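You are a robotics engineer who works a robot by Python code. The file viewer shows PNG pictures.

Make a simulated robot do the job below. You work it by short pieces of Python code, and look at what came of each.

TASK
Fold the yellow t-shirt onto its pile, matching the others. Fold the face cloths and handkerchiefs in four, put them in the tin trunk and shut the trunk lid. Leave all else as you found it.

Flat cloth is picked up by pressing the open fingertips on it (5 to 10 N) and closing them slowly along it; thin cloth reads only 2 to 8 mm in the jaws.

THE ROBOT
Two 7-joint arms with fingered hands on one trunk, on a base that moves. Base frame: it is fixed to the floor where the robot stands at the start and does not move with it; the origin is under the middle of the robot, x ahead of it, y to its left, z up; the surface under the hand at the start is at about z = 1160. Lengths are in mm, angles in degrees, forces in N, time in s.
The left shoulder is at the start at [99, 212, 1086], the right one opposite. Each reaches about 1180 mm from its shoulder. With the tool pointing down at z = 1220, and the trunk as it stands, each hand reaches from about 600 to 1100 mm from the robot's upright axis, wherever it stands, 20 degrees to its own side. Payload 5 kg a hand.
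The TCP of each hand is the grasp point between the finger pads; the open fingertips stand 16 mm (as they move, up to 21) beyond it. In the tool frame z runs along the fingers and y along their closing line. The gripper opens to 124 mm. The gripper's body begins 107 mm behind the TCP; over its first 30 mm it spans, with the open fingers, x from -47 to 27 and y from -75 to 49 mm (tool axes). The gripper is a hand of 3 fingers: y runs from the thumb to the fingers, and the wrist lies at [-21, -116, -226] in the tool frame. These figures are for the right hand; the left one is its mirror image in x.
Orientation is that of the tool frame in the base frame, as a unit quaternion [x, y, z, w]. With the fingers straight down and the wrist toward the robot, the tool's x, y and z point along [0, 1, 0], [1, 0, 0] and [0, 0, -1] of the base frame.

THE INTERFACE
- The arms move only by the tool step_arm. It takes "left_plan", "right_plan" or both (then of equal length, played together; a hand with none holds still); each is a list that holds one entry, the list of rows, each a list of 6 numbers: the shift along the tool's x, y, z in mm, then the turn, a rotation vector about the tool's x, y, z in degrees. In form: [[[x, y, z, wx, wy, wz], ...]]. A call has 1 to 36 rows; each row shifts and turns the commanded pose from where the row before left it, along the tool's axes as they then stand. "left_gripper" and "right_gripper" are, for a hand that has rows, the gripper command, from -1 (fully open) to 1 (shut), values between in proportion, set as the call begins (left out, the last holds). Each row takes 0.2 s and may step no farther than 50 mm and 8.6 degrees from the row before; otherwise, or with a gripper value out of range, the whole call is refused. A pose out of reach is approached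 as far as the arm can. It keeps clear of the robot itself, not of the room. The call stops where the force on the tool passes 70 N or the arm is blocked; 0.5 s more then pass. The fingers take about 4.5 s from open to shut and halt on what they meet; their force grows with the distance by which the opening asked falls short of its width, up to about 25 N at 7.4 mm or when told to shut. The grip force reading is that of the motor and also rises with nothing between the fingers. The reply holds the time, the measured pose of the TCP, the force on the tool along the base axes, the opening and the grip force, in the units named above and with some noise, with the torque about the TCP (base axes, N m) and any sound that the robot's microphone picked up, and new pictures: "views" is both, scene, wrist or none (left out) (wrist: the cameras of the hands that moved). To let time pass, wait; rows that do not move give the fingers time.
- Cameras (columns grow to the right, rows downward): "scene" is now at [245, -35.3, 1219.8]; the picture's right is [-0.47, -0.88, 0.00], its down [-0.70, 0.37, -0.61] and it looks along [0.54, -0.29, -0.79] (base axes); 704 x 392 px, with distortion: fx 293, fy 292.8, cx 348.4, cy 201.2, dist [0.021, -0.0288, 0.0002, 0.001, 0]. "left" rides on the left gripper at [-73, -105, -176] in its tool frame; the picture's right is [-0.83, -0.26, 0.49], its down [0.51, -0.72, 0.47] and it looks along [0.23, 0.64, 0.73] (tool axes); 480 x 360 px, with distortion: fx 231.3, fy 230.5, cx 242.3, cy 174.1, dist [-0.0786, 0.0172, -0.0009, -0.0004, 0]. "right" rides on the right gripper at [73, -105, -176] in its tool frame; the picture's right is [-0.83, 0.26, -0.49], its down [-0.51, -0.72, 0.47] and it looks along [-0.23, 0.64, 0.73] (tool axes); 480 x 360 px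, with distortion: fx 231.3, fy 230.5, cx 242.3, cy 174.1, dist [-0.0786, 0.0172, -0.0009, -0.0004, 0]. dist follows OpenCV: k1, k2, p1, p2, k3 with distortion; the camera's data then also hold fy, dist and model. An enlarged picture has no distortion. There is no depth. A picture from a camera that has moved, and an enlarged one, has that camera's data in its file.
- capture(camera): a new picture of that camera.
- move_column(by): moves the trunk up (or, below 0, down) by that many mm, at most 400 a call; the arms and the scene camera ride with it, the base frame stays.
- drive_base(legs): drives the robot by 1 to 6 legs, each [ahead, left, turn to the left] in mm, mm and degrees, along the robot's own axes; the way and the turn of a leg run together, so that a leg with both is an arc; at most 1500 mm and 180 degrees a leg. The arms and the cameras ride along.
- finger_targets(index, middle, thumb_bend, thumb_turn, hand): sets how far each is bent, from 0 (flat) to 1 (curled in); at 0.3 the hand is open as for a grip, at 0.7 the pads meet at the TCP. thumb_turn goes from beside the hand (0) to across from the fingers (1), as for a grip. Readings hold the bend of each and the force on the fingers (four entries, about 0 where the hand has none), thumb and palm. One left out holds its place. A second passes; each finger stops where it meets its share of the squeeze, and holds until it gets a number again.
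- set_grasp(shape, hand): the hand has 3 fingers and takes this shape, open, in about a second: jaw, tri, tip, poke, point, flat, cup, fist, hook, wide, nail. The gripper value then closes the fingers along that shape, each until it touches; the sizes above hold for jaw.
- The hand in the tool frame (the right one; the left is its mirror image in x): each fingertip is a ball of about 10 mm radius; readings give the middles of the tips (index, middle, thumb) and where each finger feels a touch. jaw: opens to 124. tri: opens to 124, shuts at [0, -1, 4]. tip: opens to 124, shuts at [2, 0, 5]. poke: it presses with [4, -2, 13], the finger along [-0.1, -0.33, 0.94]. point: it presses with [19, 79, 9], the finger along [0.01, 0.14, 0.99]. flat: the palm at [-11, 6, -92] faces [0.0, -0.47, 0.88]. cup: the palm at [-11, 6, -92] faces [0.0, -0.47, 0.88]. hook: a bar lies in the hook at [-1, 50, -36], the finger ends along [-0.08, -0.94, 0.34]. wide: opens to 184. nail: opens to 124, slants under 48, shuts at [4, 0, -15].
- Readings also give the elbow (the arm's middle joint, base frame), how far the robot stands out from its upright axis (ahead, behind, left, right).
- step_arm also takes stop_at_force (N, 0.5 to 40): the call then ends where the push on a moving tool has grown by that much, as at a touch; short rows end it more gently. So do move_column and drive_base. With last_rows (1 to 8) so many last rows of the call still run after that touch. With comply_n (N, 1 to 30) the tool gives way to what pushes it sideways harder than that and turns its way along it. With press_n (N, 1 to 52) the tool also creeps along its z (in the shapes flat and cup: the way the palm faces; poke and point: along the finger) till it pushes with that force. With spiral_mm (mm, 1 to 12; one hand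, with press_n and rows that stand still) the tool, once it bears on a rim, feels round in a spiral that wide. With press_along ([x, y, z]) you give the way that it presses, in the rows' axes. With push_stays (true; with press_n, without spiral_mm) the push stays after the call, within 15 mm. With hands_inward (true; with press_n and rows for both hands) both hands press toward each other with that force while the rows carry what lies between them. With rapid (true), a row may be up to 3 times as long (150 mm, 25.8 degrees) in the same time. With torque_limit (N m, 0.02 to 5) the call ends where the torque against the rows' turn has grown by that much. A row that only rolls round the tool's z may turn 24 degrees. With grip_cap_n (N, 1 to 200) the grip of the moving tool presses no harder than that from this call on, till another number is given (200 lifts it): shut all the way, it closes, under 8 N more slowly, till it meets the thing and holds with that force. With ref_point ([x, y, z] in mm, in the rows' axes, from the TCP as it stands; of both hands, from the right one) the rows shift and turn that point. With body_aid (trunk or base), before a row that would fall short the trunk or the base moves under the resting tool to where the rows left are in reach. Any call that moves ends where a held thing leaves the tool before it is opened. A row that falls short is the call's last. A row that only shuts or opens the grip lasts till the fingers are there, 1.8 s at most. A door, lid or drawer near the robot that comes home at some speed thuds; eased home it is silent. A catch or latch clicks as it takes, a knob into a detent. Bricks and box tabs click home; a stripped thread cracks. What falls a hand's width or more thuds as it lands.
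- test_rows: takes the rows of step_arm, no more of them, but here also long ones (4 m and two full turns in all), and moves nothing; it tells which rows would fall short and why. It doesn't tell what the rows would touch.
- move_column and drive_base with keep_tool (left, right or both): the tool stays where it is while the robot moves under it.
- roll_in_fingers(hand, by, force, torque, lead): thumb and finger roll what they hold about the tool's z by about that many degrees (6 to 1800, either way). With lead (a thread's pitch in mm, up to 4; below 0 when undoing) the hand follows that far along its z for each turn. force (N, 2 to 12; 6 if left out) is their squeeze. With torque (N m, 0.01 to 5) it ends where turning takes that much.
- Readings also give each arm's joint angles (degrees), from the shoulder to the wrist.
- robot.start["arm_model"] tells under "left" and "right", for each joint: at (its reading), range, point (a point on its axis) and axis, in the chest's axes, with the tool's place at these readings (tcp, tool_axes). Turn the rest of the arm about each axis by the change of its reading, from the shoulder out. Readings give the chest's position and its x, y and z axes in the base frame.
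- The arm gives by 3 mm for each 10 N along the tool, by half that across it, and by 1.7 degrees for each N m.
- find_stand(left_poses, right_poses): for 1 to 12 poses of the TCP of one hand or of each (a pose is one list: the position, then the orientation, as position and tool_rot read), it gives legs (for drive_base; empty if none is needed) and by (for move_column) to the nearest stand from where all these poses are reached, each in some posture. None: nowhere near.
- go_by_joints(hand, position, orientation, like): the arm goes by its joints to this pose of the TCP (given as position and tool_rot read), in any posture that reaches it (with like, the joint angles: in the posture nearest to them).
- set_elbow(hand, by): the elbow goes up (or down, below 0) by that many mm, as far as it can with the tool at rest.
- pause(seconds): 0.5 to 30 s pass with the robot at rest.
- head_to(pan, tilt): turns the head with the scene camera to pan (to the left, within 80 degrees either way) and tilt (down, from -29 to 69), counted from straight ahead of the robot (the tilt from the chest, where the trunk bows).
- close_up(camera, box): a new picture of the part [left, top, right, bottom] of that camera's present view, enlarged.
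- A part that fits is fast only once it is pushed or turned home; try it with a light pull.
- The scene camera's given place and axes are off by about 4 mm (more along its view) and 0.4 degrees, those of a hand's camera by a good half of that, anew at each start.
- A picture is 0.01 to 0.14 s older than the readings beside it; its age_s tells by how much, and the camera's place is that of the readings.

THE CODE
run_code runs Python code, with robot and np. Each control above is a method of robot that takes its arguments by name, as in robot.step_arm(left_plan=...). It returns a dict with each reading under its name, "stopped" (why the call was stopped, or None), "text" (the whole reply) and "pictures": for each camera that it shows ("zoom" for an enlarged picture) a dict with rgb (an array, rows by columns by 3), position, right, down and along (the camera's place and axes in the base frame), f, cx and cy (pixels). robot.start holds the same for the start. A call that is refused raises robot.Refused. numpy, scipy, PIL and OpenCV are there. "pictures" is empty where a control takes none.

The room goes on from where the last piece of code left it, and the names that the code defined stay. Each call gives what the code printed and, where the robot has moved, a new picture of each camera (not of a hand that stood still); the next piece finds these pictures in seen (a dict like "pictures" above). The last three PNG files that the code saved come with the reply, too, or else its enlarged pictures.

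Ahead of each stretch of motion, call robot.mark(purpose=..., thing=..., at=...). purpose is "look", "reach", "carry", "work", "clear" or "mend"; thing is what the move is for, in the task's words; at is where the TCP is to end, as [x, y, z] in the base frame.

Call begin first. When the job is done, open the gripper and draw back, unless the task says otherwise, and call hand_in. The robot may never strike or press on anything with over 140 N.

Request:
begin()

```text
The code runs in /workdir/runs/start0.
time: 0.0
left_position: [593.7, -100.8, 1180.5]
left_tool_rot: [0.706, 0.708, -0.001, 0.002]
left_wrist_force: [0.0, 0.0, 0.0]
left_moment: [0.0, 0.0, 0.0]
left_grip_width: 123.8
left_finger_force: 0.1
left_shape: jaw
left_bend: [0.3, 0.3, 0.3, 0.97]
left_finger forces: [0.0, 0.0, 0.0, 0.0, 0.0, 0.0]
left_fingertips: [[-9.3, 70.9, 4.1], [15.9, 72.5, 5.1], [0.5, -71.6, 2.0]]
left_joint angles: [155.1, 21.4, -77.8, 112.0, 86.3, -101.3, 89.6]
left_elbow: [495.9, 353.9, 1314.0]
right_position: [474.4, -579.3, 1186.9]
right_tool_rot: [0.71, 0.705, -0.001, -0.003]
right_wrist_force: [0.0, 0.0, 0.0]
right_moment: [0.0, 0.0, 0.0]
right_grip_width: 123.8
right_finger_force: 0.0
right_shape: jaw
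right_bend: [0.3, 0.3, 0.3, 0.97]
right_finger forces: [0.0, 0.1, 0.0, 0.0, 0.0, 0.1]
right_fingertips: [[9.4, 71.6, 4.6], [-15.7, 72.1, 5.1], [-0.3, -71.7, 1.3]]
right_joint angles: [-36.4, 82.7, 120.8, 112.6, 96.7, -99.8, 17.0]
right_elbow: [65.0, -690.1, 1094.0]
trunk travel left (down, up): [-274.0, 289.0]
robot x, y, heading: [-0.9, 0.4, -0.1]
stands out: [690.0, 300.0, 430.0, 760.0]
chest position: [83.1, 0.1, 1097.4]
chest axes: [[0.807, 0.0001, -0.5905], [-0.0001, 1.0, 0.0], [0.5905, 0.0001, 0.807]]
head pan, tilt: [-27.8, 52.2]
at 0 s; pictures: scene, right, left
```

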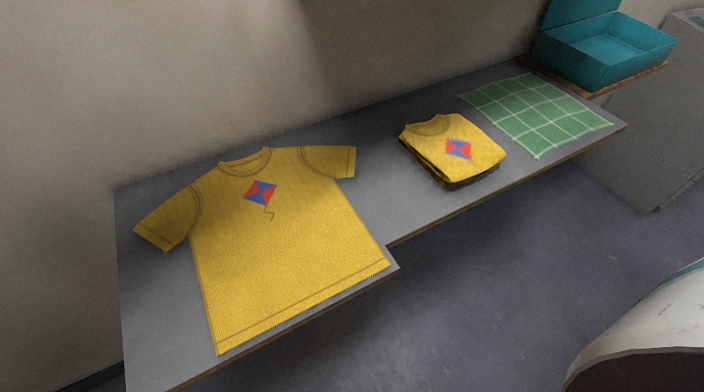

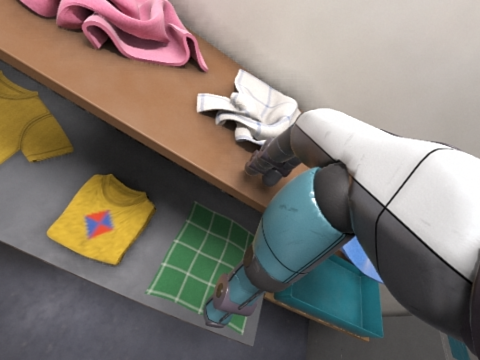

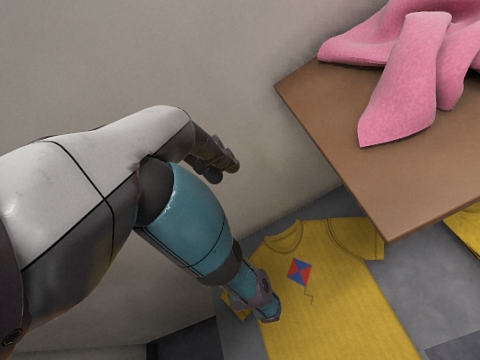

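```python
import json
print(robot.start.keys())
for k,v in robot.start.items():
    if k not in ('pictures','text'):
        print(k, v)
for k,p in robot.start['pictures'].items():
    print(k,{a:(b if a!='rgb' else b.shape) for a,b in p.items()})
print([m for m in dir(robot) if not m.startswith('_')])
```

```text
dict_keys(['stopped', 'text', 'time', 'left_position', 'left_tool_rot', 'left_wrist_force', 'left_moment', 'left_grip_width', 'left_finger_force', 'left_shape', 'left_bend', 'left_finger forces', 'left_fingertips', 'left_joint angles', 'left_elbow', 'right_position', 'right_tool_rot', 'right_wrist_force', 'right_moment', 'right_grip_width', 'right_finger_force', 'right_shape', 'right_bend', 'right_finger forces', 'right_fingertips', 'right_joint angles', 'right_elbow', 'trunk travel left (down, up)', 'robot x, y, heading', 'stands out', 'chest position', 'chest axes', 'head pan, tilt', 'pictures', 'arm_model'])
stopped None
time 0.0
left_position [593.7, -100.8, 1180.5]
left_tool_rot [0.706, 0.708, -0.001, 0.002]
left_wrist_force [0.0, 0.0, 0.0]
left_moment [0.0, 0.0, 0.0]
left_grip_width 123.8
left_finger_force 0.1
left_shape jaw
left_bend [0.3, 0.3, 0.3, 0.97]
left_finger forces [0.0, 0.0, 0.0, 0.0, 0.0, 0.0]
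left_fingertips [[-9.3, 70.9, 4.1], [15.9, 72.5, 5.1], [0.5, -71.6, 2.0]]
left_joint angles [155.1, 21.4, -77.8, 112.0, 86.3, -101.3, 89.6]
left_elbow [495.9, 353.9, 1314.0]
right_position [474.4, -579.3, 1186.9]
right_tool_rot [0.71, 0.705, -0.001, -0.003]
right_wrist_force [0.0, 0.0, 0.0]
right_moment [0.0, 0.0, 0.0]
right_grip_width 123.8
right_finger_force 0.0
right_shape jaw
right_bend [0.3, 0.3, 0.3, 0.97]
right_finger forces [0.0, 0.1, 0.0, 0.0, 0.0, 0.1]
right_fingertips [[9.4, 71.6, 4.6], [-15.7, 72.1, 5.1], [-0.3, -71.7, 1.3]]
right_joint angles [-36.4, 82.7, 120.8, 112.6, 96.7, -99.8, 17.0]
right_elbow [65.0, -690.1, 1094.0]
trunk travel left (down, up) [-274.0, 289.0]
robot x, y, heading [-0.9, 0.4, -0.1]
stands out [690.0, 300.0, 430.0, 760.0]
chest position [83.1, 0.1, 1097.4]
chest axes [[0.807, 0.0001, -0.5905], [-0.0001, 1.0, 0.0], [0.5905, 0.0001, 0.807]]
head pan, tilt [-27.8, 52.2]
arm_model {'left': {'at': [155.14, 21.45, -77.78, 112.01, 86.34, -101.27, 89.61], 'range': [[-66.0, 170.0], [-23.0, 147.0], [-147.0, 147.0], [2.0, 144.0], [-164.0, 164.0], [-115.0, 115.0], [-172.0, 172.0]], 'point': [[20.0, 127.9, 0.0], [20.0, 211.7, 0.0], [76.1, 264.2, 121.2], [205.7, 354.0, 418.9], [191.9, 215.4, 461.9], [136.2, -79.0, 481.9], [188.9, -79.1, 466.1]], 'axis': [[0.0, -1.0, 0.0], [-0.9074, 0.0, 0.4204], [-0.3913, -0.3656, -0.8445], [0.9193, -0.1971, -0.3406], [0.1855, 0.9804, -0.0666], [-0.2877, -0.0106, -0.9577], [-0.9577, 0.0013, 0.2877]], 'slides': [False, False, False, False, False, False, False], 'tcp': [363.0, -100.9, 368.7], 'tool_axes': [[0.0002, 1.0, -0.004], [0.8062, 0.0022, 0.5917], [0.5917, -0.0034, -0.8061]]}, 'right': {'at': [-36.42, 82.7, 120.81, 112.6, 96.69, -99.8, 16.97], 'range': [[-66.0, 170.0], [-23.0, 147.0], [-147.0, 147.0], [2.0, 144.0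], [-164.0, 164.0], [-115.0, 115.0], [-172.0, 172.0]], 'point': [[20.0, -128.0, 0.0], [20.0, -211.7, 0.0], [9.2, -354.1, -14.7], [-12.7, -690.2, -13.4], [2.4, -684.9, 131.5], [37.0, -600.7, 417.7], [89.6, -600.8, 401.5]], 'axis': [[0.0, -1.0, 0.0], [-0.8047, 0.0, 0.5937], [-0.0754, -0.9919, -0.1023], [-0.9927, 0.0651, 0.1012], [0.1155, 0.2804, 0.9529], [0.0822, -0.9587, 0.2721], [0.9558, -0.0014, -0.2939]], 'slides': [False, False, False, False, False, False, False], 'tcp': [263.2, -579.4, 303.1], 'tool_axes': [[0.0037, 1.0, 0.0071], [0.81, -0.0071, 0.5864], [0.5865, 0.0036, -0.81]]}}
scene {'position': array([ 245. ,  -35.3, 1219.8]), 'right': array([-0.4665, -0.8845,  0.    ]), 'down': array([-0.6993,  0.3688, -0.6123]), 'along': array([ 0.5416, -0.2857, -0.7906]), 'f': 293.0, 'cx': 348.4, 'cy': 201.2, 'fy': 292.8, 'dist': array([ 0.021 , -0.0288,  0.0002,  0.001 ,  0.    ]), 'model': 'radial', 'age_s': 0.112, 'rgb': (392, 704, 3)}
right {'position': array([ 372.2, -506.7, 1364. ]), 'right': array([ 0.2594, -0.8339,  0.4873]), 'down': array([-0.7273, -0.5006, -0.4696]), 'along': array([ 0.6355, -0.2326, -0.7362]), 'f': 231.3, 'cx': 242.3, 'cy': 174.1, 'fy': 230.5, 'dist': array([-0.0786,  0.0172, -0.0009, -0.0004,  0.    ]), 'model': 'radial', 'age_s': 0.106, 'rgb': (360, 480, 3)}
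left {'position': array([ 489.5, -174.9, 1356.1]), 'right': array([-0.2588, -0.8321, -0.4906]), 'down': array([-0.7225,  0.5039, -0.4734]), 'along': array([ 0.6411,  0.232 , -0.7315]), 'f': 231.3, 'cx': 242.3, 'cy': 174.1, 'fy': 230.5, 'dist': array([-0.0786,  0.0172, -0.0009, -0.0004,  0.    ]), 'model': 'radial', 'age_s': 0.113, 'rgb': (360, 480, 3)}
['Refused', 'start']
at 0 s; pictures: none, as the robot has not moved
```

```python
import cv2, os
from PIL import Image
from scipy.spatial.transform import Rotation as Rot
np.set_printoptions(precision=1, suppress=True)
def ray(p,u,v):
    fx=p['f']; fy=p.get('fy',fx)
    d=p.get('dist',None)
    if d is not None and np.any(np.array(d)!=0):
        K=np.array([[fx,0,p['cx']],[0,fy,p['cy']],[0,0,1.]])
        xy=cv2.undistortPointsIter(np.array([[[u,v]]],float),K,np.array(d,float),None,None,(cv2.TERM_CRITERIA_COUNT|cv2.TERM_CRITERIA_EPS,50,1e-9))[0,0]
    else:
        xy=((u-p['cx'])/fx,(v-p['cy'])/fy)
    r=np.array(p['right'])*xy[0]+np.array(p['down'])*xy[1]+np.array(p['along'])
    return np.array(p['position'],float), r/np.linalg.norm(r)
def onz(p,u,v,z):
    o,r=ray(p,u,v); return o+r*(z-o[2])/r[2]
def proj(p,P):
    P=np.atleast_2d(np.array(P,float))-np.array(p['position'])
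    x=P@np.array(p['right']); y=P@np.array(p['down']); z=P@np.array(p['along'])
    x=x/z; y=y/z
    d=p.get('dist',None)
    if d is not None:
        k1,k2,p1,p2,k3=d; r2=x*x+y*y; s=1+k1*r2+k2*r2**2+k3*r2**3
        x,y=x*s+2*p1*x*y+p2*(r2+2*x*x), y*s+p1*(r2+2*y*y)+2*p2*x*y
    return np.stack([p['f']*x+p['cx'],p.get('fy',p['f'])*y+p['cy']],1)
def tri(*obs):
    A=np.zeros((3,3)); b=np.zeros(3); rs=[]
    for p,u,v in obs:
        o,r=ray(p,u,v); M=np.eye(3)-np.outer(r,r); A+=M; b+=M@o; rs.append((o,M))
    X=np.linalg.solve(A,b)
    return X,[round(float(np.linalg.norm(M@(X-o))),1) for o,M in rs]
def save(rgb,name,scale=1):
    im=Image.fromarray(np.array(rgb,np.uint8))
    if scale!=1: im=im.resize((int(im.width*scale),int(im.height*scale)),Image.BICUBIC)
    im.save(name)
S0=robot.start['pictures']
z1=robot.close_up(camera='scene',box=[100,120,420,380])
z2=robot.close_up(camera='scene',box=[380,0,704,200])
print(z1['text']); print({a:(b if a!='rgb' else b.shape) for a,b in z1['pictures']['zoom'].items()})
```

```text
1.48 times; it has an f, cx and cy of its own
{'position': array([ 245. ,  -35.3, 1219.8]), 'right': array([-0.5, -0.9,  0. ]), 'down': array([-0.7,  0.4, -0.6]), 'along': array([ 0.5, -0.3, -0.8]), 'f': 434.7, 'cx': 486.1, 'cy': 121.0, 'age_s': 0.112, 'rgb': (390, 704, 3)}
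at 0 s; pictures: 002_zoom.png, 003_zoom.png
```

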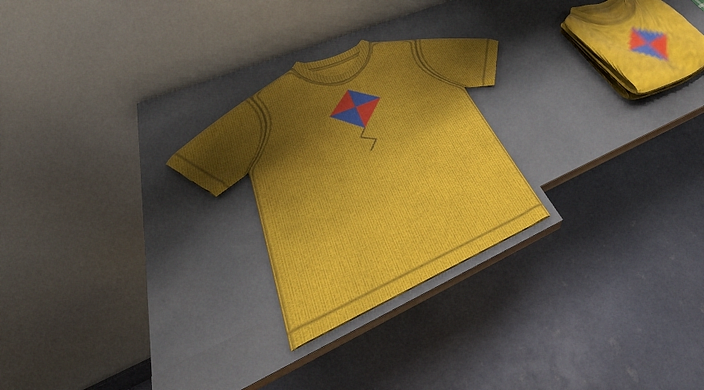

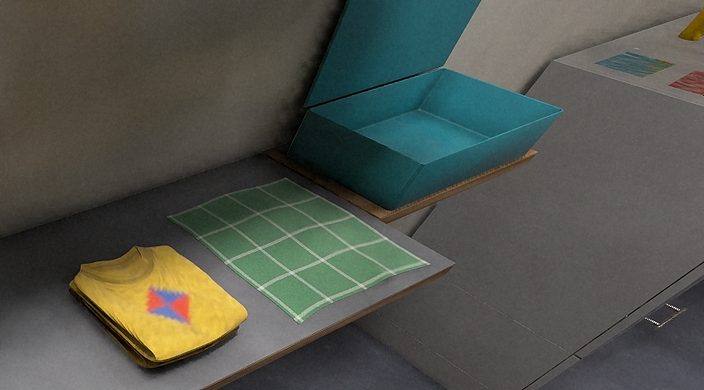

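```python
robot.mark(purpose="look", thing="cloths on the shelf and the tin trunk", at=[474,-579,1187])
H1=robot.head_to(pan=-45,tilt=5)
print(H1['text'])
save(H1['pictures']['scene']['rgb'],'h1.png',2)
```

```text
time: 1.6
left_position: [593.7, -100.8, 1180.5]
left_tool_rot: [0.706, 0.708, -0.001, 0.002]
left_wrist_force: [0.0, 0.0, -0.1]
left_moment: [0.0, -0.01, 0.0]
left_grip_width: 123.8
left_finger_force: 0.0
left_shape: jaw
left_bend: [0.3, 0.3, 0.3, 0.97]
left_finger forces: [0.0, 0.0, 0.0, 0.1, 0.0, 0.0]
left_fingertips: [[-9.3, 70.9, 4.1], [15.9, 72.5, 5.1], [0.5, -71.6, 2.0]]
left_joint angles: [155.1, 21.4, -77.8, 112.0, 86.3, -101.3, 89.6]
left_elbow: [495.9, 353.9, 1314.0]
right_position: [474.4, -579.3, 1186.9]
right_tool_rot: [0.71, 0.705, -0.001, -0.003]
right_wrist_force: [-0.1, -0.1, -0.1]
right_moment: [0.01, -0.03, 0.01]
right_grip_width: 123.8
right_finger_force: 0.1
right_shape: jaw
right_bend: [0.3, 0.3, 0.3, 0.97]
right_finger forces: [0.1, 0.0, 0.1, 0.1, 0.0, 0.0]
right_fingertips: [[9.4, 71.6, 4.6], [-15.7, 72.1, 5.1], [-0.3, -71.7, 1.3]]
right_joint angles: [-36.4, 82.7, 120.8, 112.6, 96.7, -99.8, 17.0]
right_elbow: [65.0, -690.1, 1094.0]
trunk travel left (down, up): [-274.0, 289.0]
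robot x, y, heading: [-0.9, 0.4, -0.1]
stands out: [690.0, 300.0, 430.0, 760.0]
chest position: [83.0, 0.1, 1097.4]
chest axes: [[0.8071, 0.0001, -0.5905], [-0.0001, 1.0, 0.0], [0.5905, 0.0001, 0.8071]]
head pan, tilt: [-44.9, 5.1]
at 2 s; pictures: scene, h1.png
```

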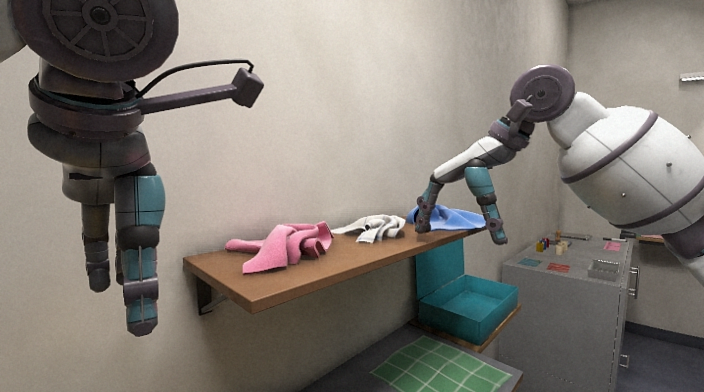

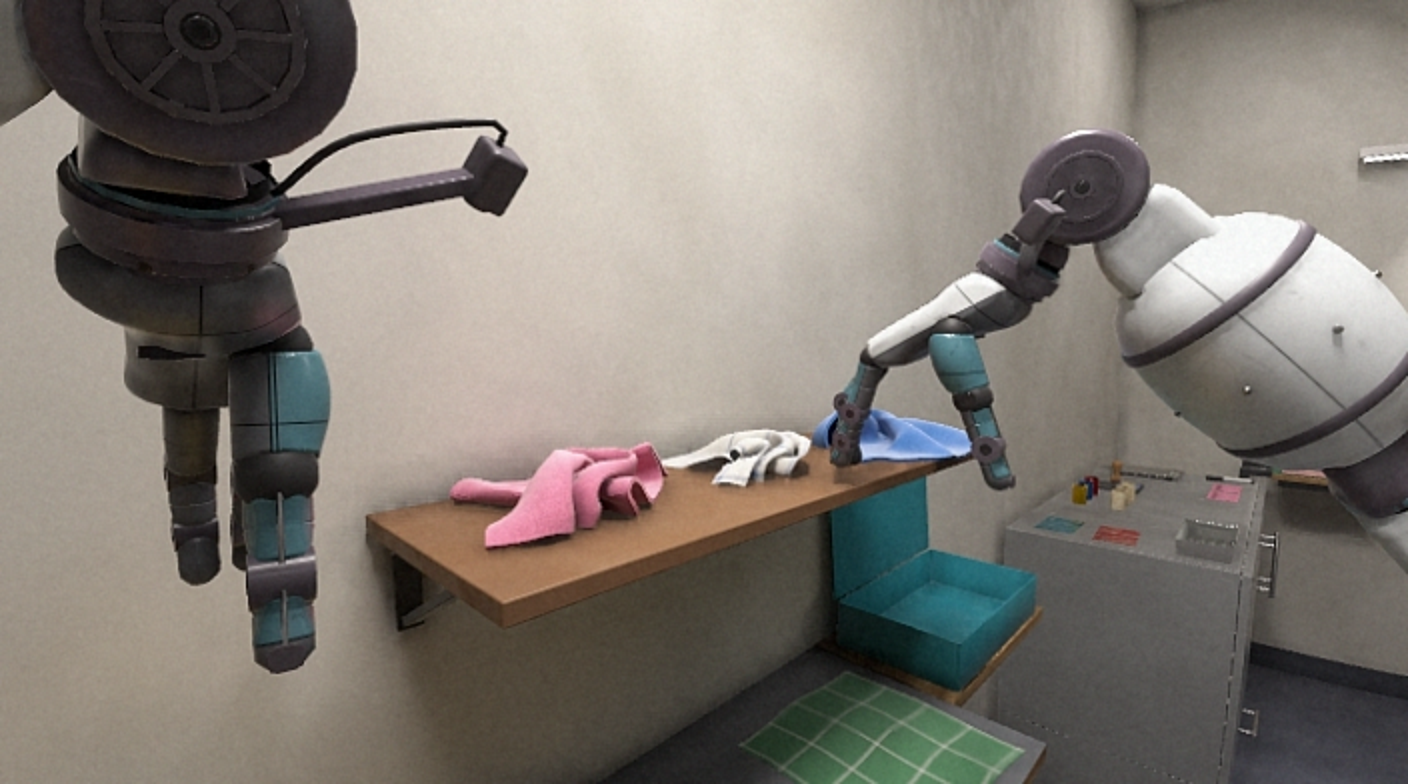

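```python
zA=robot.close_up(camera='scene',box=[210,200,350,290])
zB=robot.close_up(camera='scene',box=[325,180,505,270])
zC=robot.close_up(camera='scene',box=[400,210,660,360])
```

```text
at 2 s; pictures: 006_zoom.png, 007_zoom.png, 008_zoom.png
```

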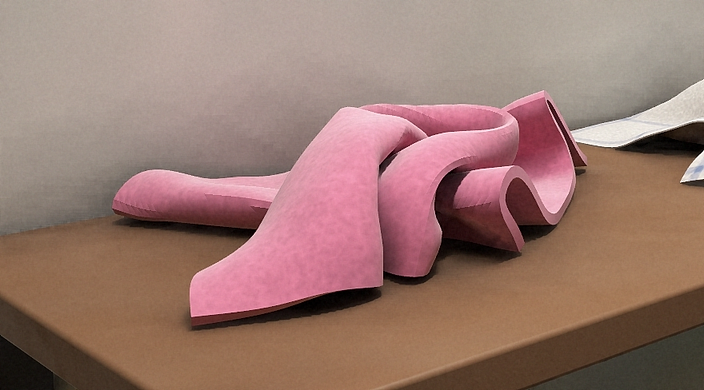

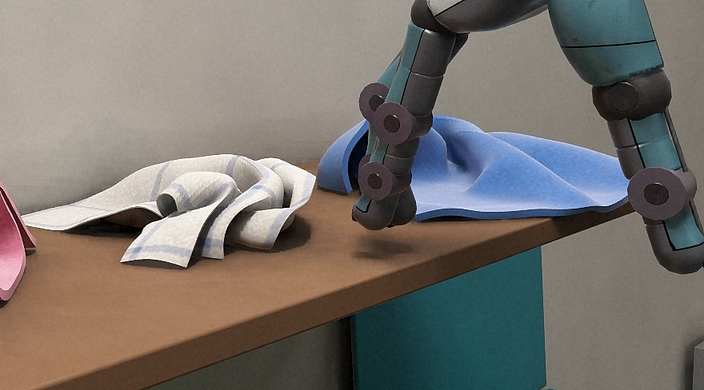

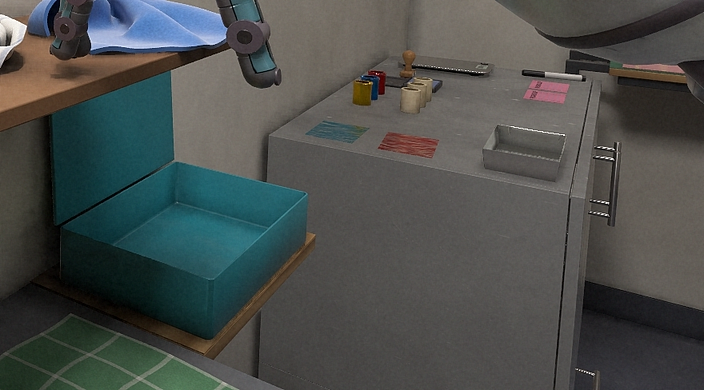

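```python
zD=robot.close_up(camera='right',box=[0,0,320,180])
zE=robot.close_up(camera='right',box=[30,160,280,350])
zF=robot.close_up(camera='left',box=[240,0,480,180])
```

```text
at 2 s; pictures: 009_zoom.png, 010_zoom.png, 011_zoom.png
```

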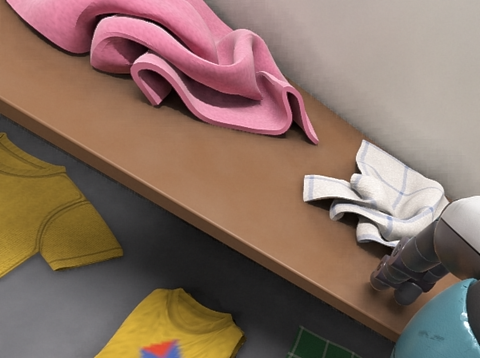

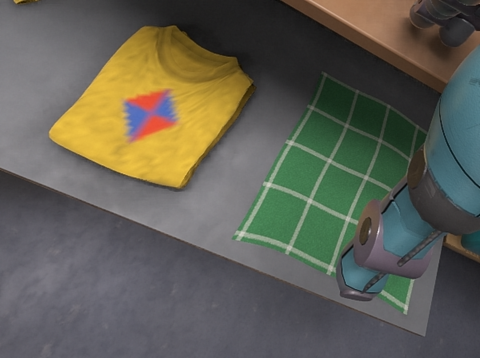

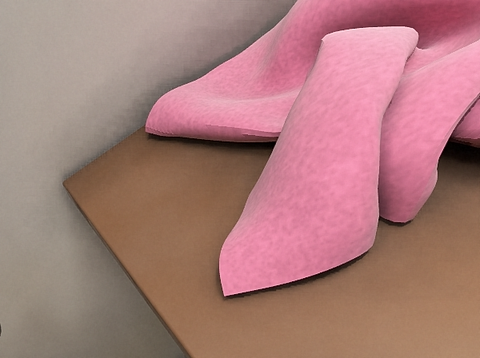

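```python
sc=S0['scene']; R0=S0['right']; L0=S0['left']; h1=H1['pictures']['scene']
Z=lambda r:r['pictures']['zoom']
print('kite',tri((sc,260.5,192),(L0,298.5,272)))
print('pile kite',tri((sc,459,149.5),(R0,98.5,224.5)))
print('green near-left',tri((Z(z2),301,323),(Z(zE),233,238)))
print('green far-left',tri((Z(z2),166,217),(Z(zE),324,72)))
print('green near-right',tri((Z(z2),431,263),(Z(zE),408,314)))
print('table corner right',tri((Z(z2),455,263),(Z(zE),426,335)))
print('shelf front-left',tri((h1,252,302),(L0,387,241)))
print('shelf back-left',tri((h1,183.5,258),(L0,274,85)))
print('pink corner',tri((Z(zA),191,318),(Z(zF),224,295)))
print('pink corner2',tri((Z(zA),112,208),(Z(zF),146,131)))
print('white corner',tri((Z(zB),121,262),(Z(zD),304,176)))
print('sleeve R corner',tri((Z(z1),498,40),(Z(zD),122,255)), tri((Z(z1),496,85),(Z(zD),53,270)))
save(sc['rgb'],'a.png',2); save(R0['rgb'],'b.png',3); save(L0['rgb'],'c.png',3)
```

```text
kite (array([625.9, -50.2, 804. ]), [2.8, 2.8])
pile kite (array([ 514.8, -418.5,  837. ]), [4.1, 4.1])
green near-left (array([ 439.8, -570. ,  806.1]), [4.9, 4.9])
green far-left (array([ 693.4, -581.4,  799.7]), [5.8, 5.8])
green near-right (array([ 435.9, -815.8,  808.1]), [6.9, 6.9])
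table corner right (array([ 422.1, -849.5,  805.6]), [6.9, 6.9])
shelf front-left (array([ 530.3, -203.1, 1159.5]), [2.7, 2.7])
shelf back-left (array([ 770.4, -203.8, 1159.5]), [3.7, 3.7])
pink corner (array([ 611.1, -231.4, 1164.4]), [2.5, 2.5])
pink corner2 (array([ 755.8, -265.9, 1166.9]), [3.0, 3.0])
white corner (array([ 630.4, -473.4, 1162. ]), [2.5, 2.5])
sleeve R corner (array([ 643.4, -265.8,  808.2]), [2.0, 2.0]) (array([ 569.6, -221. ,  811.5]), [0.3, 0.3])
at 2 s; pictures: a.png, b.png, c.png
```

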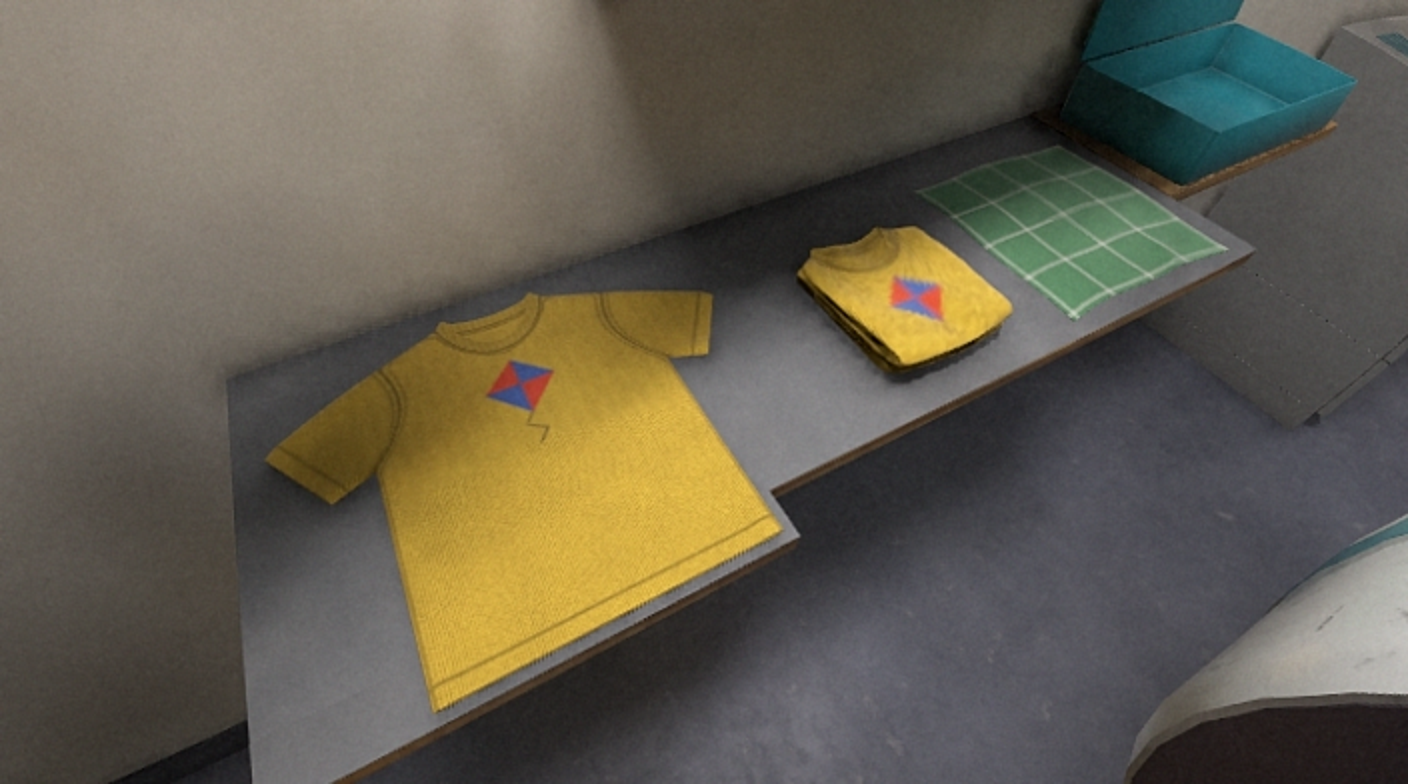

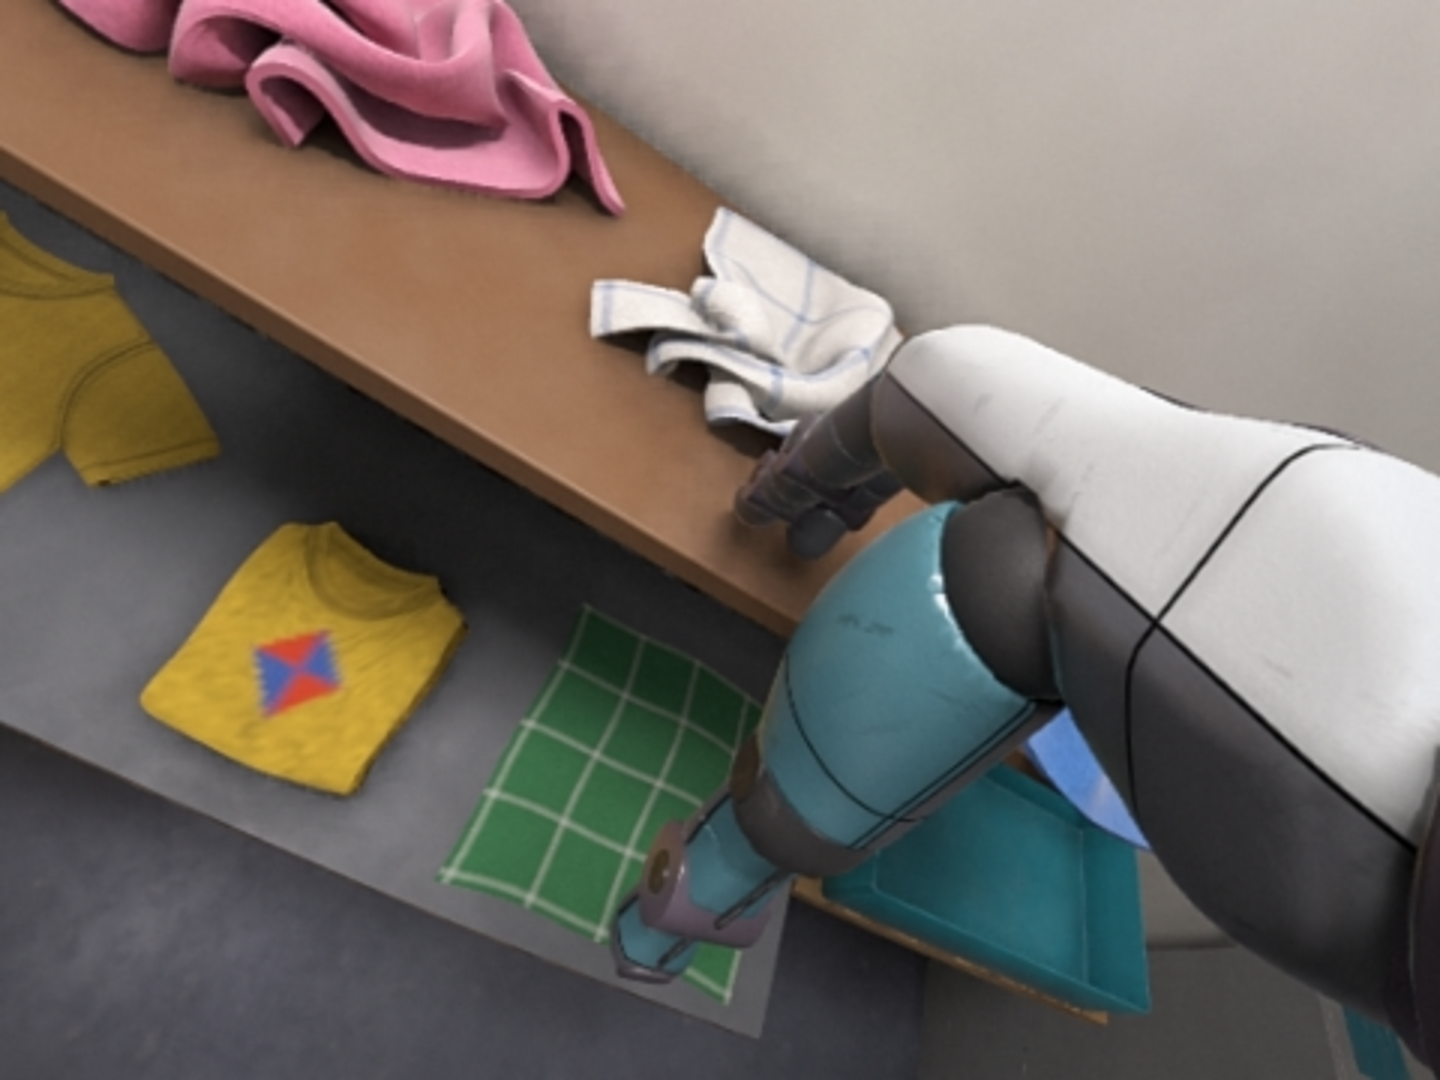

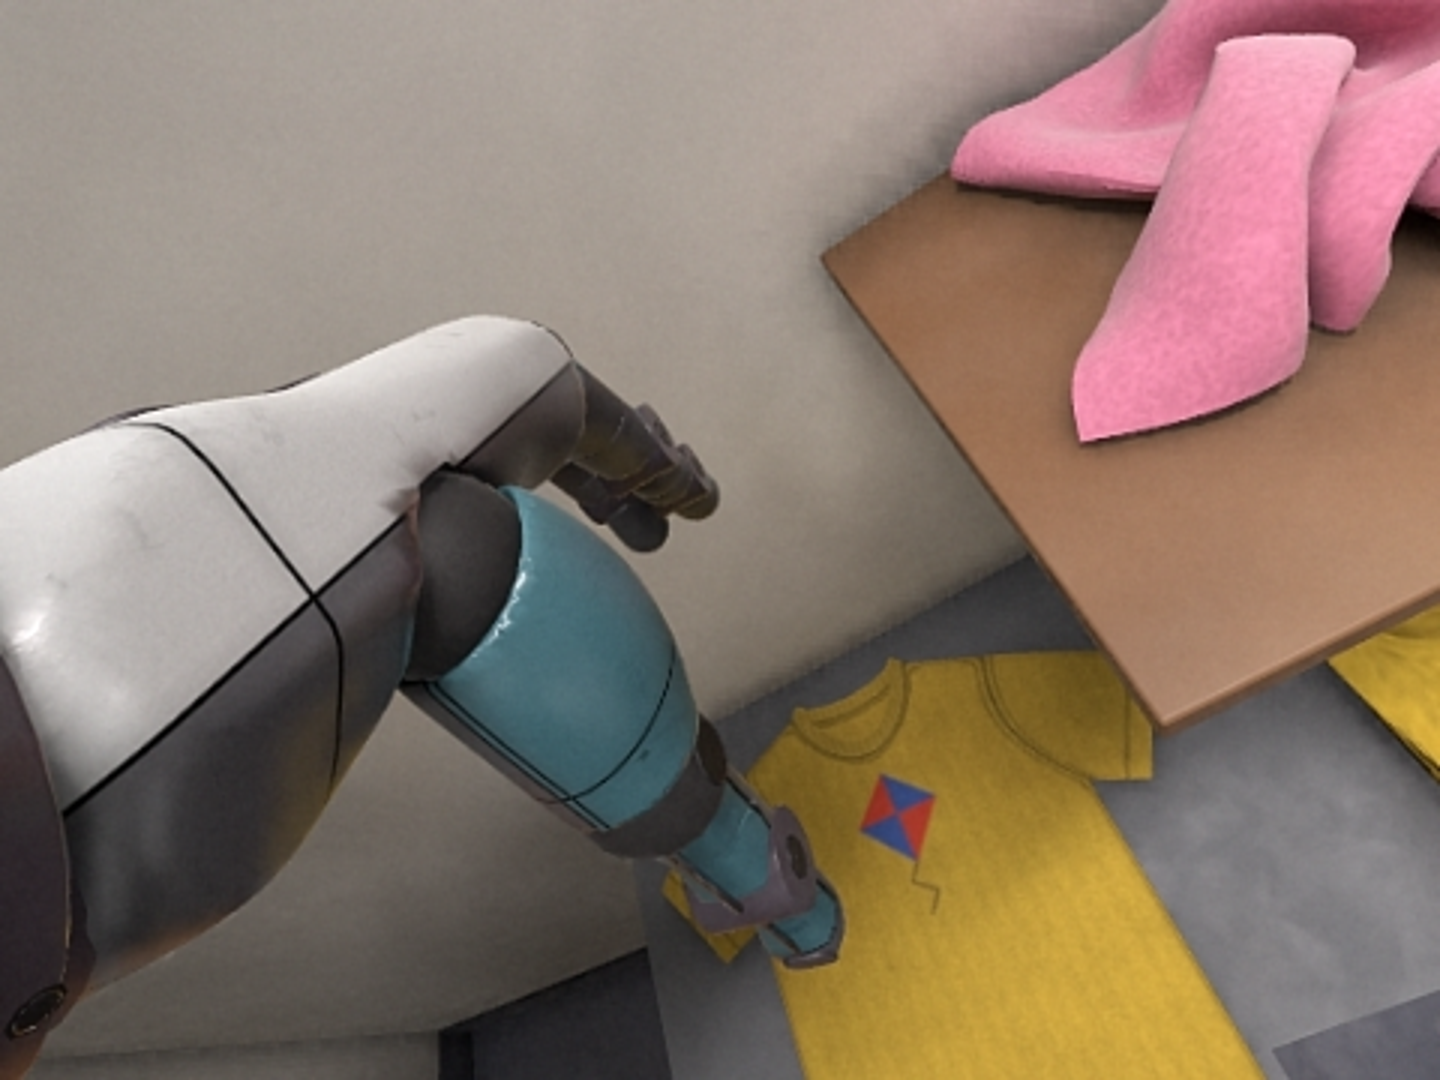

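```python
def ortho(p,z,xr,yr,s=1.5,grid=50,name=None,marks=None):
    # image: up = +x, left = +y
    xs=np.arange(xr[1],xr[0],-1/s); ys=np.arange(yr[1],yr[0],-1/s)
    X,Y=np.meshgrid(xs,ys,indexing='ij')
    P=np.stack([X.ravel(),Y.ravel(),np.full(X.size,z)],1)
    uv=proj(p,P).astype(np.float32)
    dep=(P-np.array(p['position']))@np.array(p['along'])
    rel=(P-np.array(p['position']))
    r2=((rel@np.array(p['right']))**2+(rel@np.array(p['down']))**2)/np.maximum(dep,1e-6)**2
    uv[(dep<=0)|(r2>2.6)]=-10
    im=cv2.remap(np.ascontiguousarray(p['rgb']).astype(np.uint8),uv[:,0].reshape(X.shape),uv[:,1].reshape(X.shape),cv2.INTER_CUBIC)
    im=np.ascontiguousarray(im)
    raw=im.copy()
    if grid:
        ov=im.copy()
        for x in np.arange(np.ceil(xr[0]/grid)*grid,xr[1],grid):
            r=int(round((xr[1]-x)*s)); cv2.line(ov,(0,r),(im.shape[1],r),(255,255,255),1)
        for y in np.arange(np.ceil(yr[0]/grid)*grid,yr[1],grid):
            c=int(round((yr[1]-y)*s)); cv2.line(ov,(c,0),(c,im.shape[0]),(255,255,255),1)
        im=cv2.addWeighted(im,0.75,ov,0.25,0)
        for x in np.arange(np.ceil(xr[0]/grid)*grid,xr[1],grid):
            r=int(round((xr[1]-x)*s)); cv2.putText(im,str(int(x)),(2,r-2),0,0.45,(0,255,255),1)
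        for y in np.arange(np.ceil(yr[0]/grid)*grid,yr[1],grid):
            c=int(round((yr[1]-y)*s)); cv2.putText(im,str(int(y)),(c+2,12),0,0.45,(0,255,255),1)
    if marks is not None:
        for m in marks:
            cv2.circle(im,(int(round((yr[1]-m[1])*s)),int(round((xr[1]-m[0])*s))),4,(255,0,255),1)
    if name: save(im,name)
    return raw
ortho(sc,803,(280,820),(-900,280),s=1.3,name='o1.png')
robot.mark(purpose="look", thing="pile of yellow t-shirts", at=[474,-579,1187])
H2=robot.head_to(pan=-45,tilt=35)
zP=robot.close_up(camera='scene',box=[290,190,480,300])
```

```text
at 3 s; pictures: scene, o1.png
```

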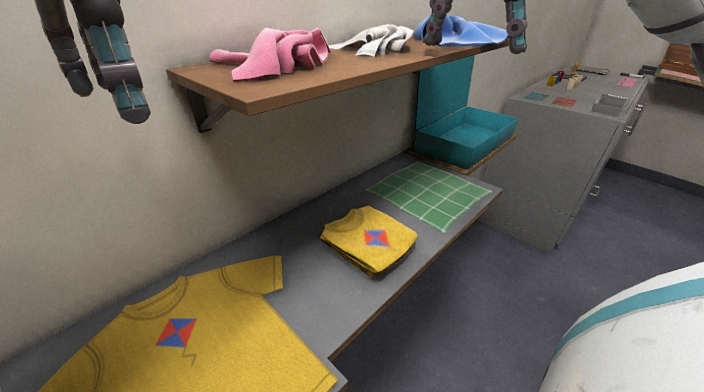

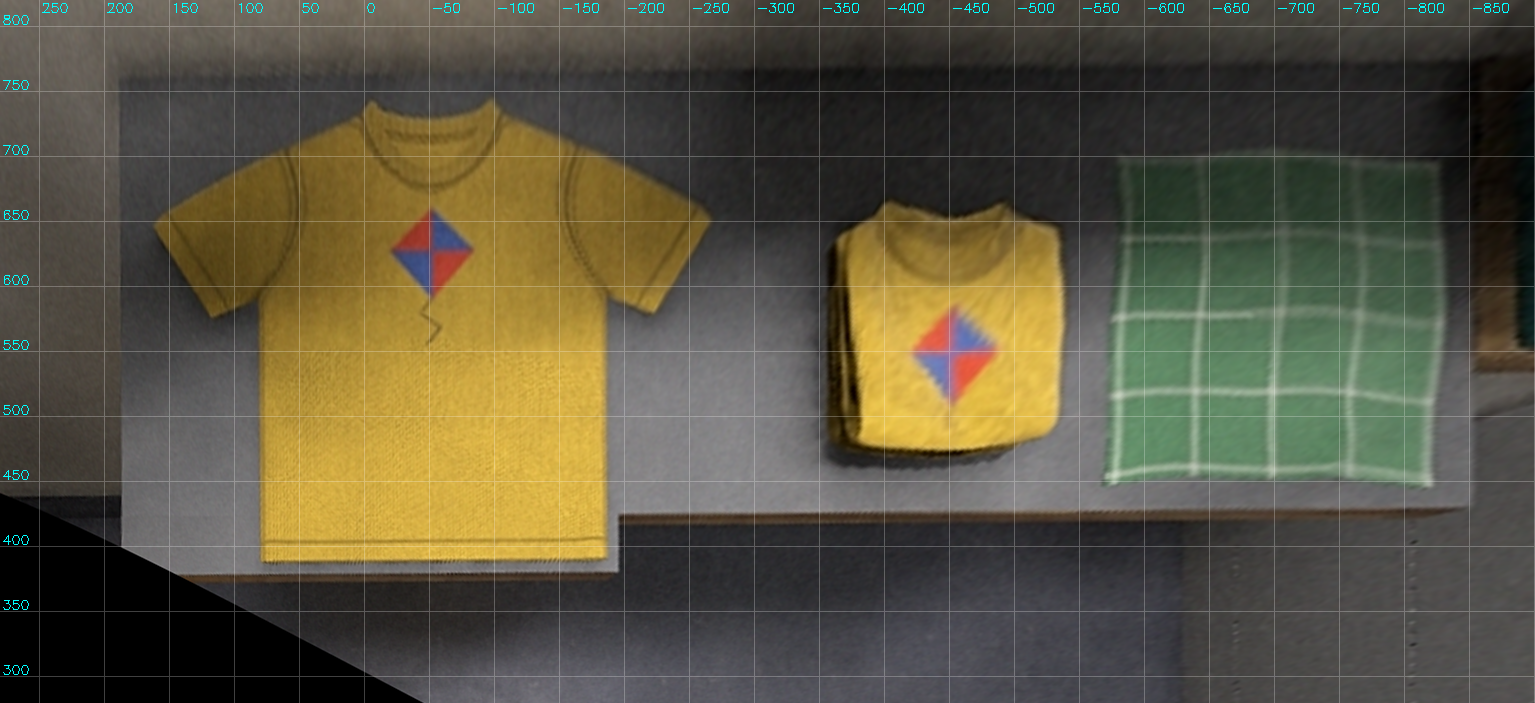

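```python
h2=H2['pictures']['scene']
zP=robot.close_up(camera='scene',box=[305,200,435,285])
zT=robot.close_up(camera='scene',box=[370,40,570,185])
zPr=robot.close_up(camera='right',box=[40,165,170,275])
```

```text
at 3 s; pictures: 015_zoom.png, 016_zoom.png, 017_zoom.png
```

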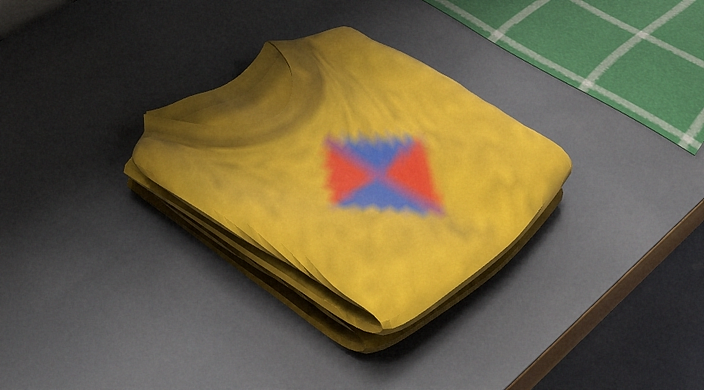

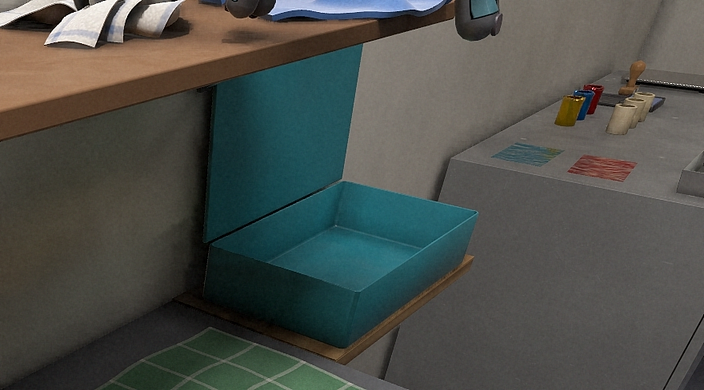

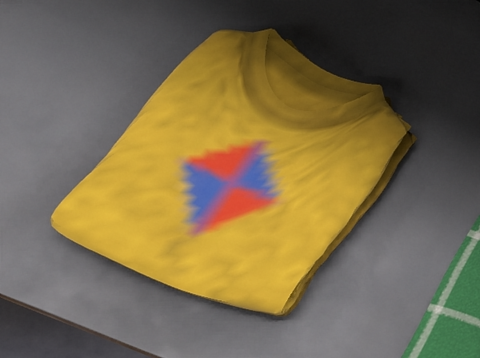

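```python
import time
zN=robot.close_up(camera='scene',box=[105,262,222,327])
zS=robot.close_up(camera='scene',box=[205,245,322,310])
zH=robot.close_up(camera='scene',box=[400,5,540,85])
T=Z(zT); C=Z(zC)
print('trunk rim front-right', tri((T,478,212),(R0,1148/3,1010/3)))
print('trunk rim back-right', tri((T,342,181),(R0,1135/3,845/3)))
print('trunk floor back-right', tri((T,335,225),(R0,1082/3,828/3)))
for n,(u,v) in dict(fl=(358,292),fr=(478,212),br=(342,181),bl=(209,246)).items():
    print(n,[onz(T,u,v,z) for z in (880,890,900)])
for n,(u,v) in dict(board_fl=(345,349),board_fr=(474,256),board_bl=(176,298)).items():
    print(n,[onz(T,u,v,z) for z in (800,810,820)])
```

```text
trunk rim front-right (array([  533.6, -1203.4,   893.1]), [6.4, 6.4])
trunk rim back-right (array([  703.4, -1196.6,   895. ]), [22.6, 22.6])
trunk floor back-right (array([  722.6, -1212.7,   822.6]), [7.0, 7.0])
fl [array([ 546.6, -881. ,  880. ]), array([ 538.3, -858.6,  890. ]), array([ 529.9, -836.2,  900. ])]
fr [array([  550.2, -1241.5,   880. ]), array([  541.7, -1209.2,   890. ]), array([  533.3, -1176.9,   900. ])]
br [array([  746.2, -1239. ,   880. ]), array([  732.4, -1206.8,   890. ]), array([  718.6, -1174.6,   900. ])]
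bl [array([ 738.6, -878.1,  880. ]), array([ 724.9, -855.7,  890. ]), array([ 711.3, -833.4,  900. ])]
board_fl [array([ 551.5, -899.9,  800. ]), array([ 544.5, -881.1,  810. ]), array([ 537.5, -862.3,  820. ])]
board_fr [array([  551.2, -1299. ,   800. ]), array([  544.2, -1271.2,   810. ]), array([  537.2, -1243.4,   820. ])]
board_bl [array([ 774., -873.,  800.]), array([ 762.1, -854.8,  810. ]), array([ 750.1, -836.6,  820. ])]
at 3 s; pictures: 018_zoom.png, 019_zoom.png, 020_zoom.png
```

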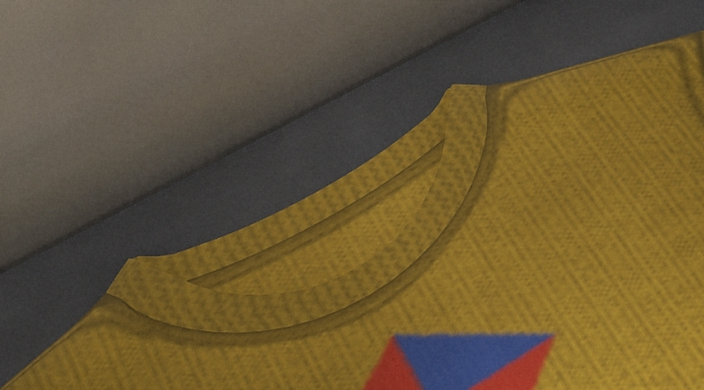

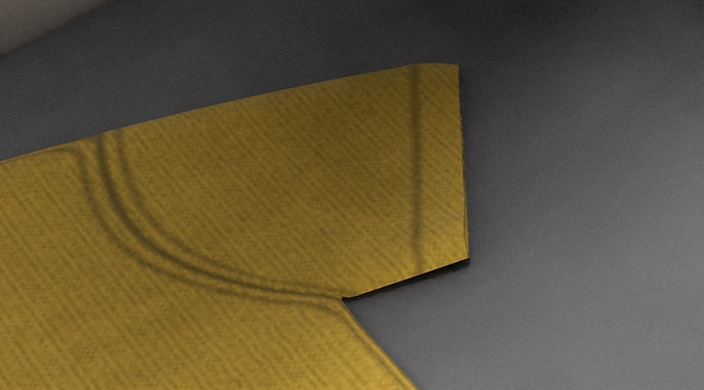

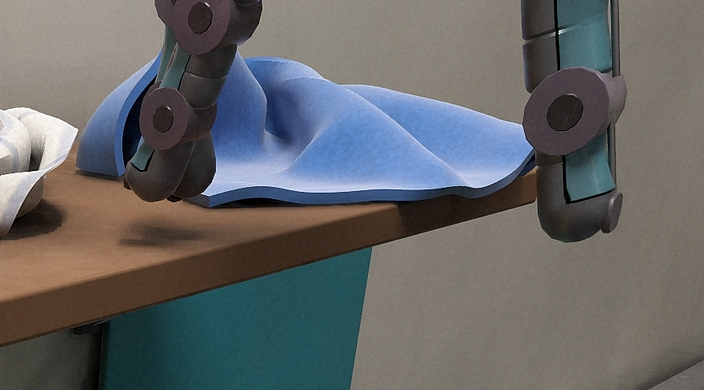

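```python
P1=Z(zP); P2=Z(zPr)
print('kite',tri((P1,378,174),(P2,232,184)))
print('collarL',tri((P1,146,111),(P2,272,29)))
print('collarR',tri((P1,268,41),(P2,381,85)))
print('nearL',tri((P1,383,325),(P2,52,218)))
print('nearR',tri((P1,571,165),(P2,283,308)))
a=ortho(P1,834,(420,680),(-540,-300),s=3,grid=20,name='p1.png')
b=ortho(P2,834,(420,680),(-540,-300),s=3,grid=20,name='p2.png')
zHem=robot.close_up(camera='scene',box=[255,335,355,392])
save(Z(zHem)['rgb'],'hem.png')
```

```text
kite (array([ 516.5, -419.8,  839.8]), [3.4, 3.4])
collarL (array([ 624.5, -376.4,  838.7]), [2.3, 2.3])
collarR (array([ 627.4, -461.8,  833.7]), [2.5, 2.5])
nearL (array([ 458.1, -353.7,  841.2]), [2.4, 2.4])
nearR (array([ 462.3, -489. ,  836.8]), [2.2, 2.2])
at 3 s; pictures: p1.png, p2.png, hem.png
```

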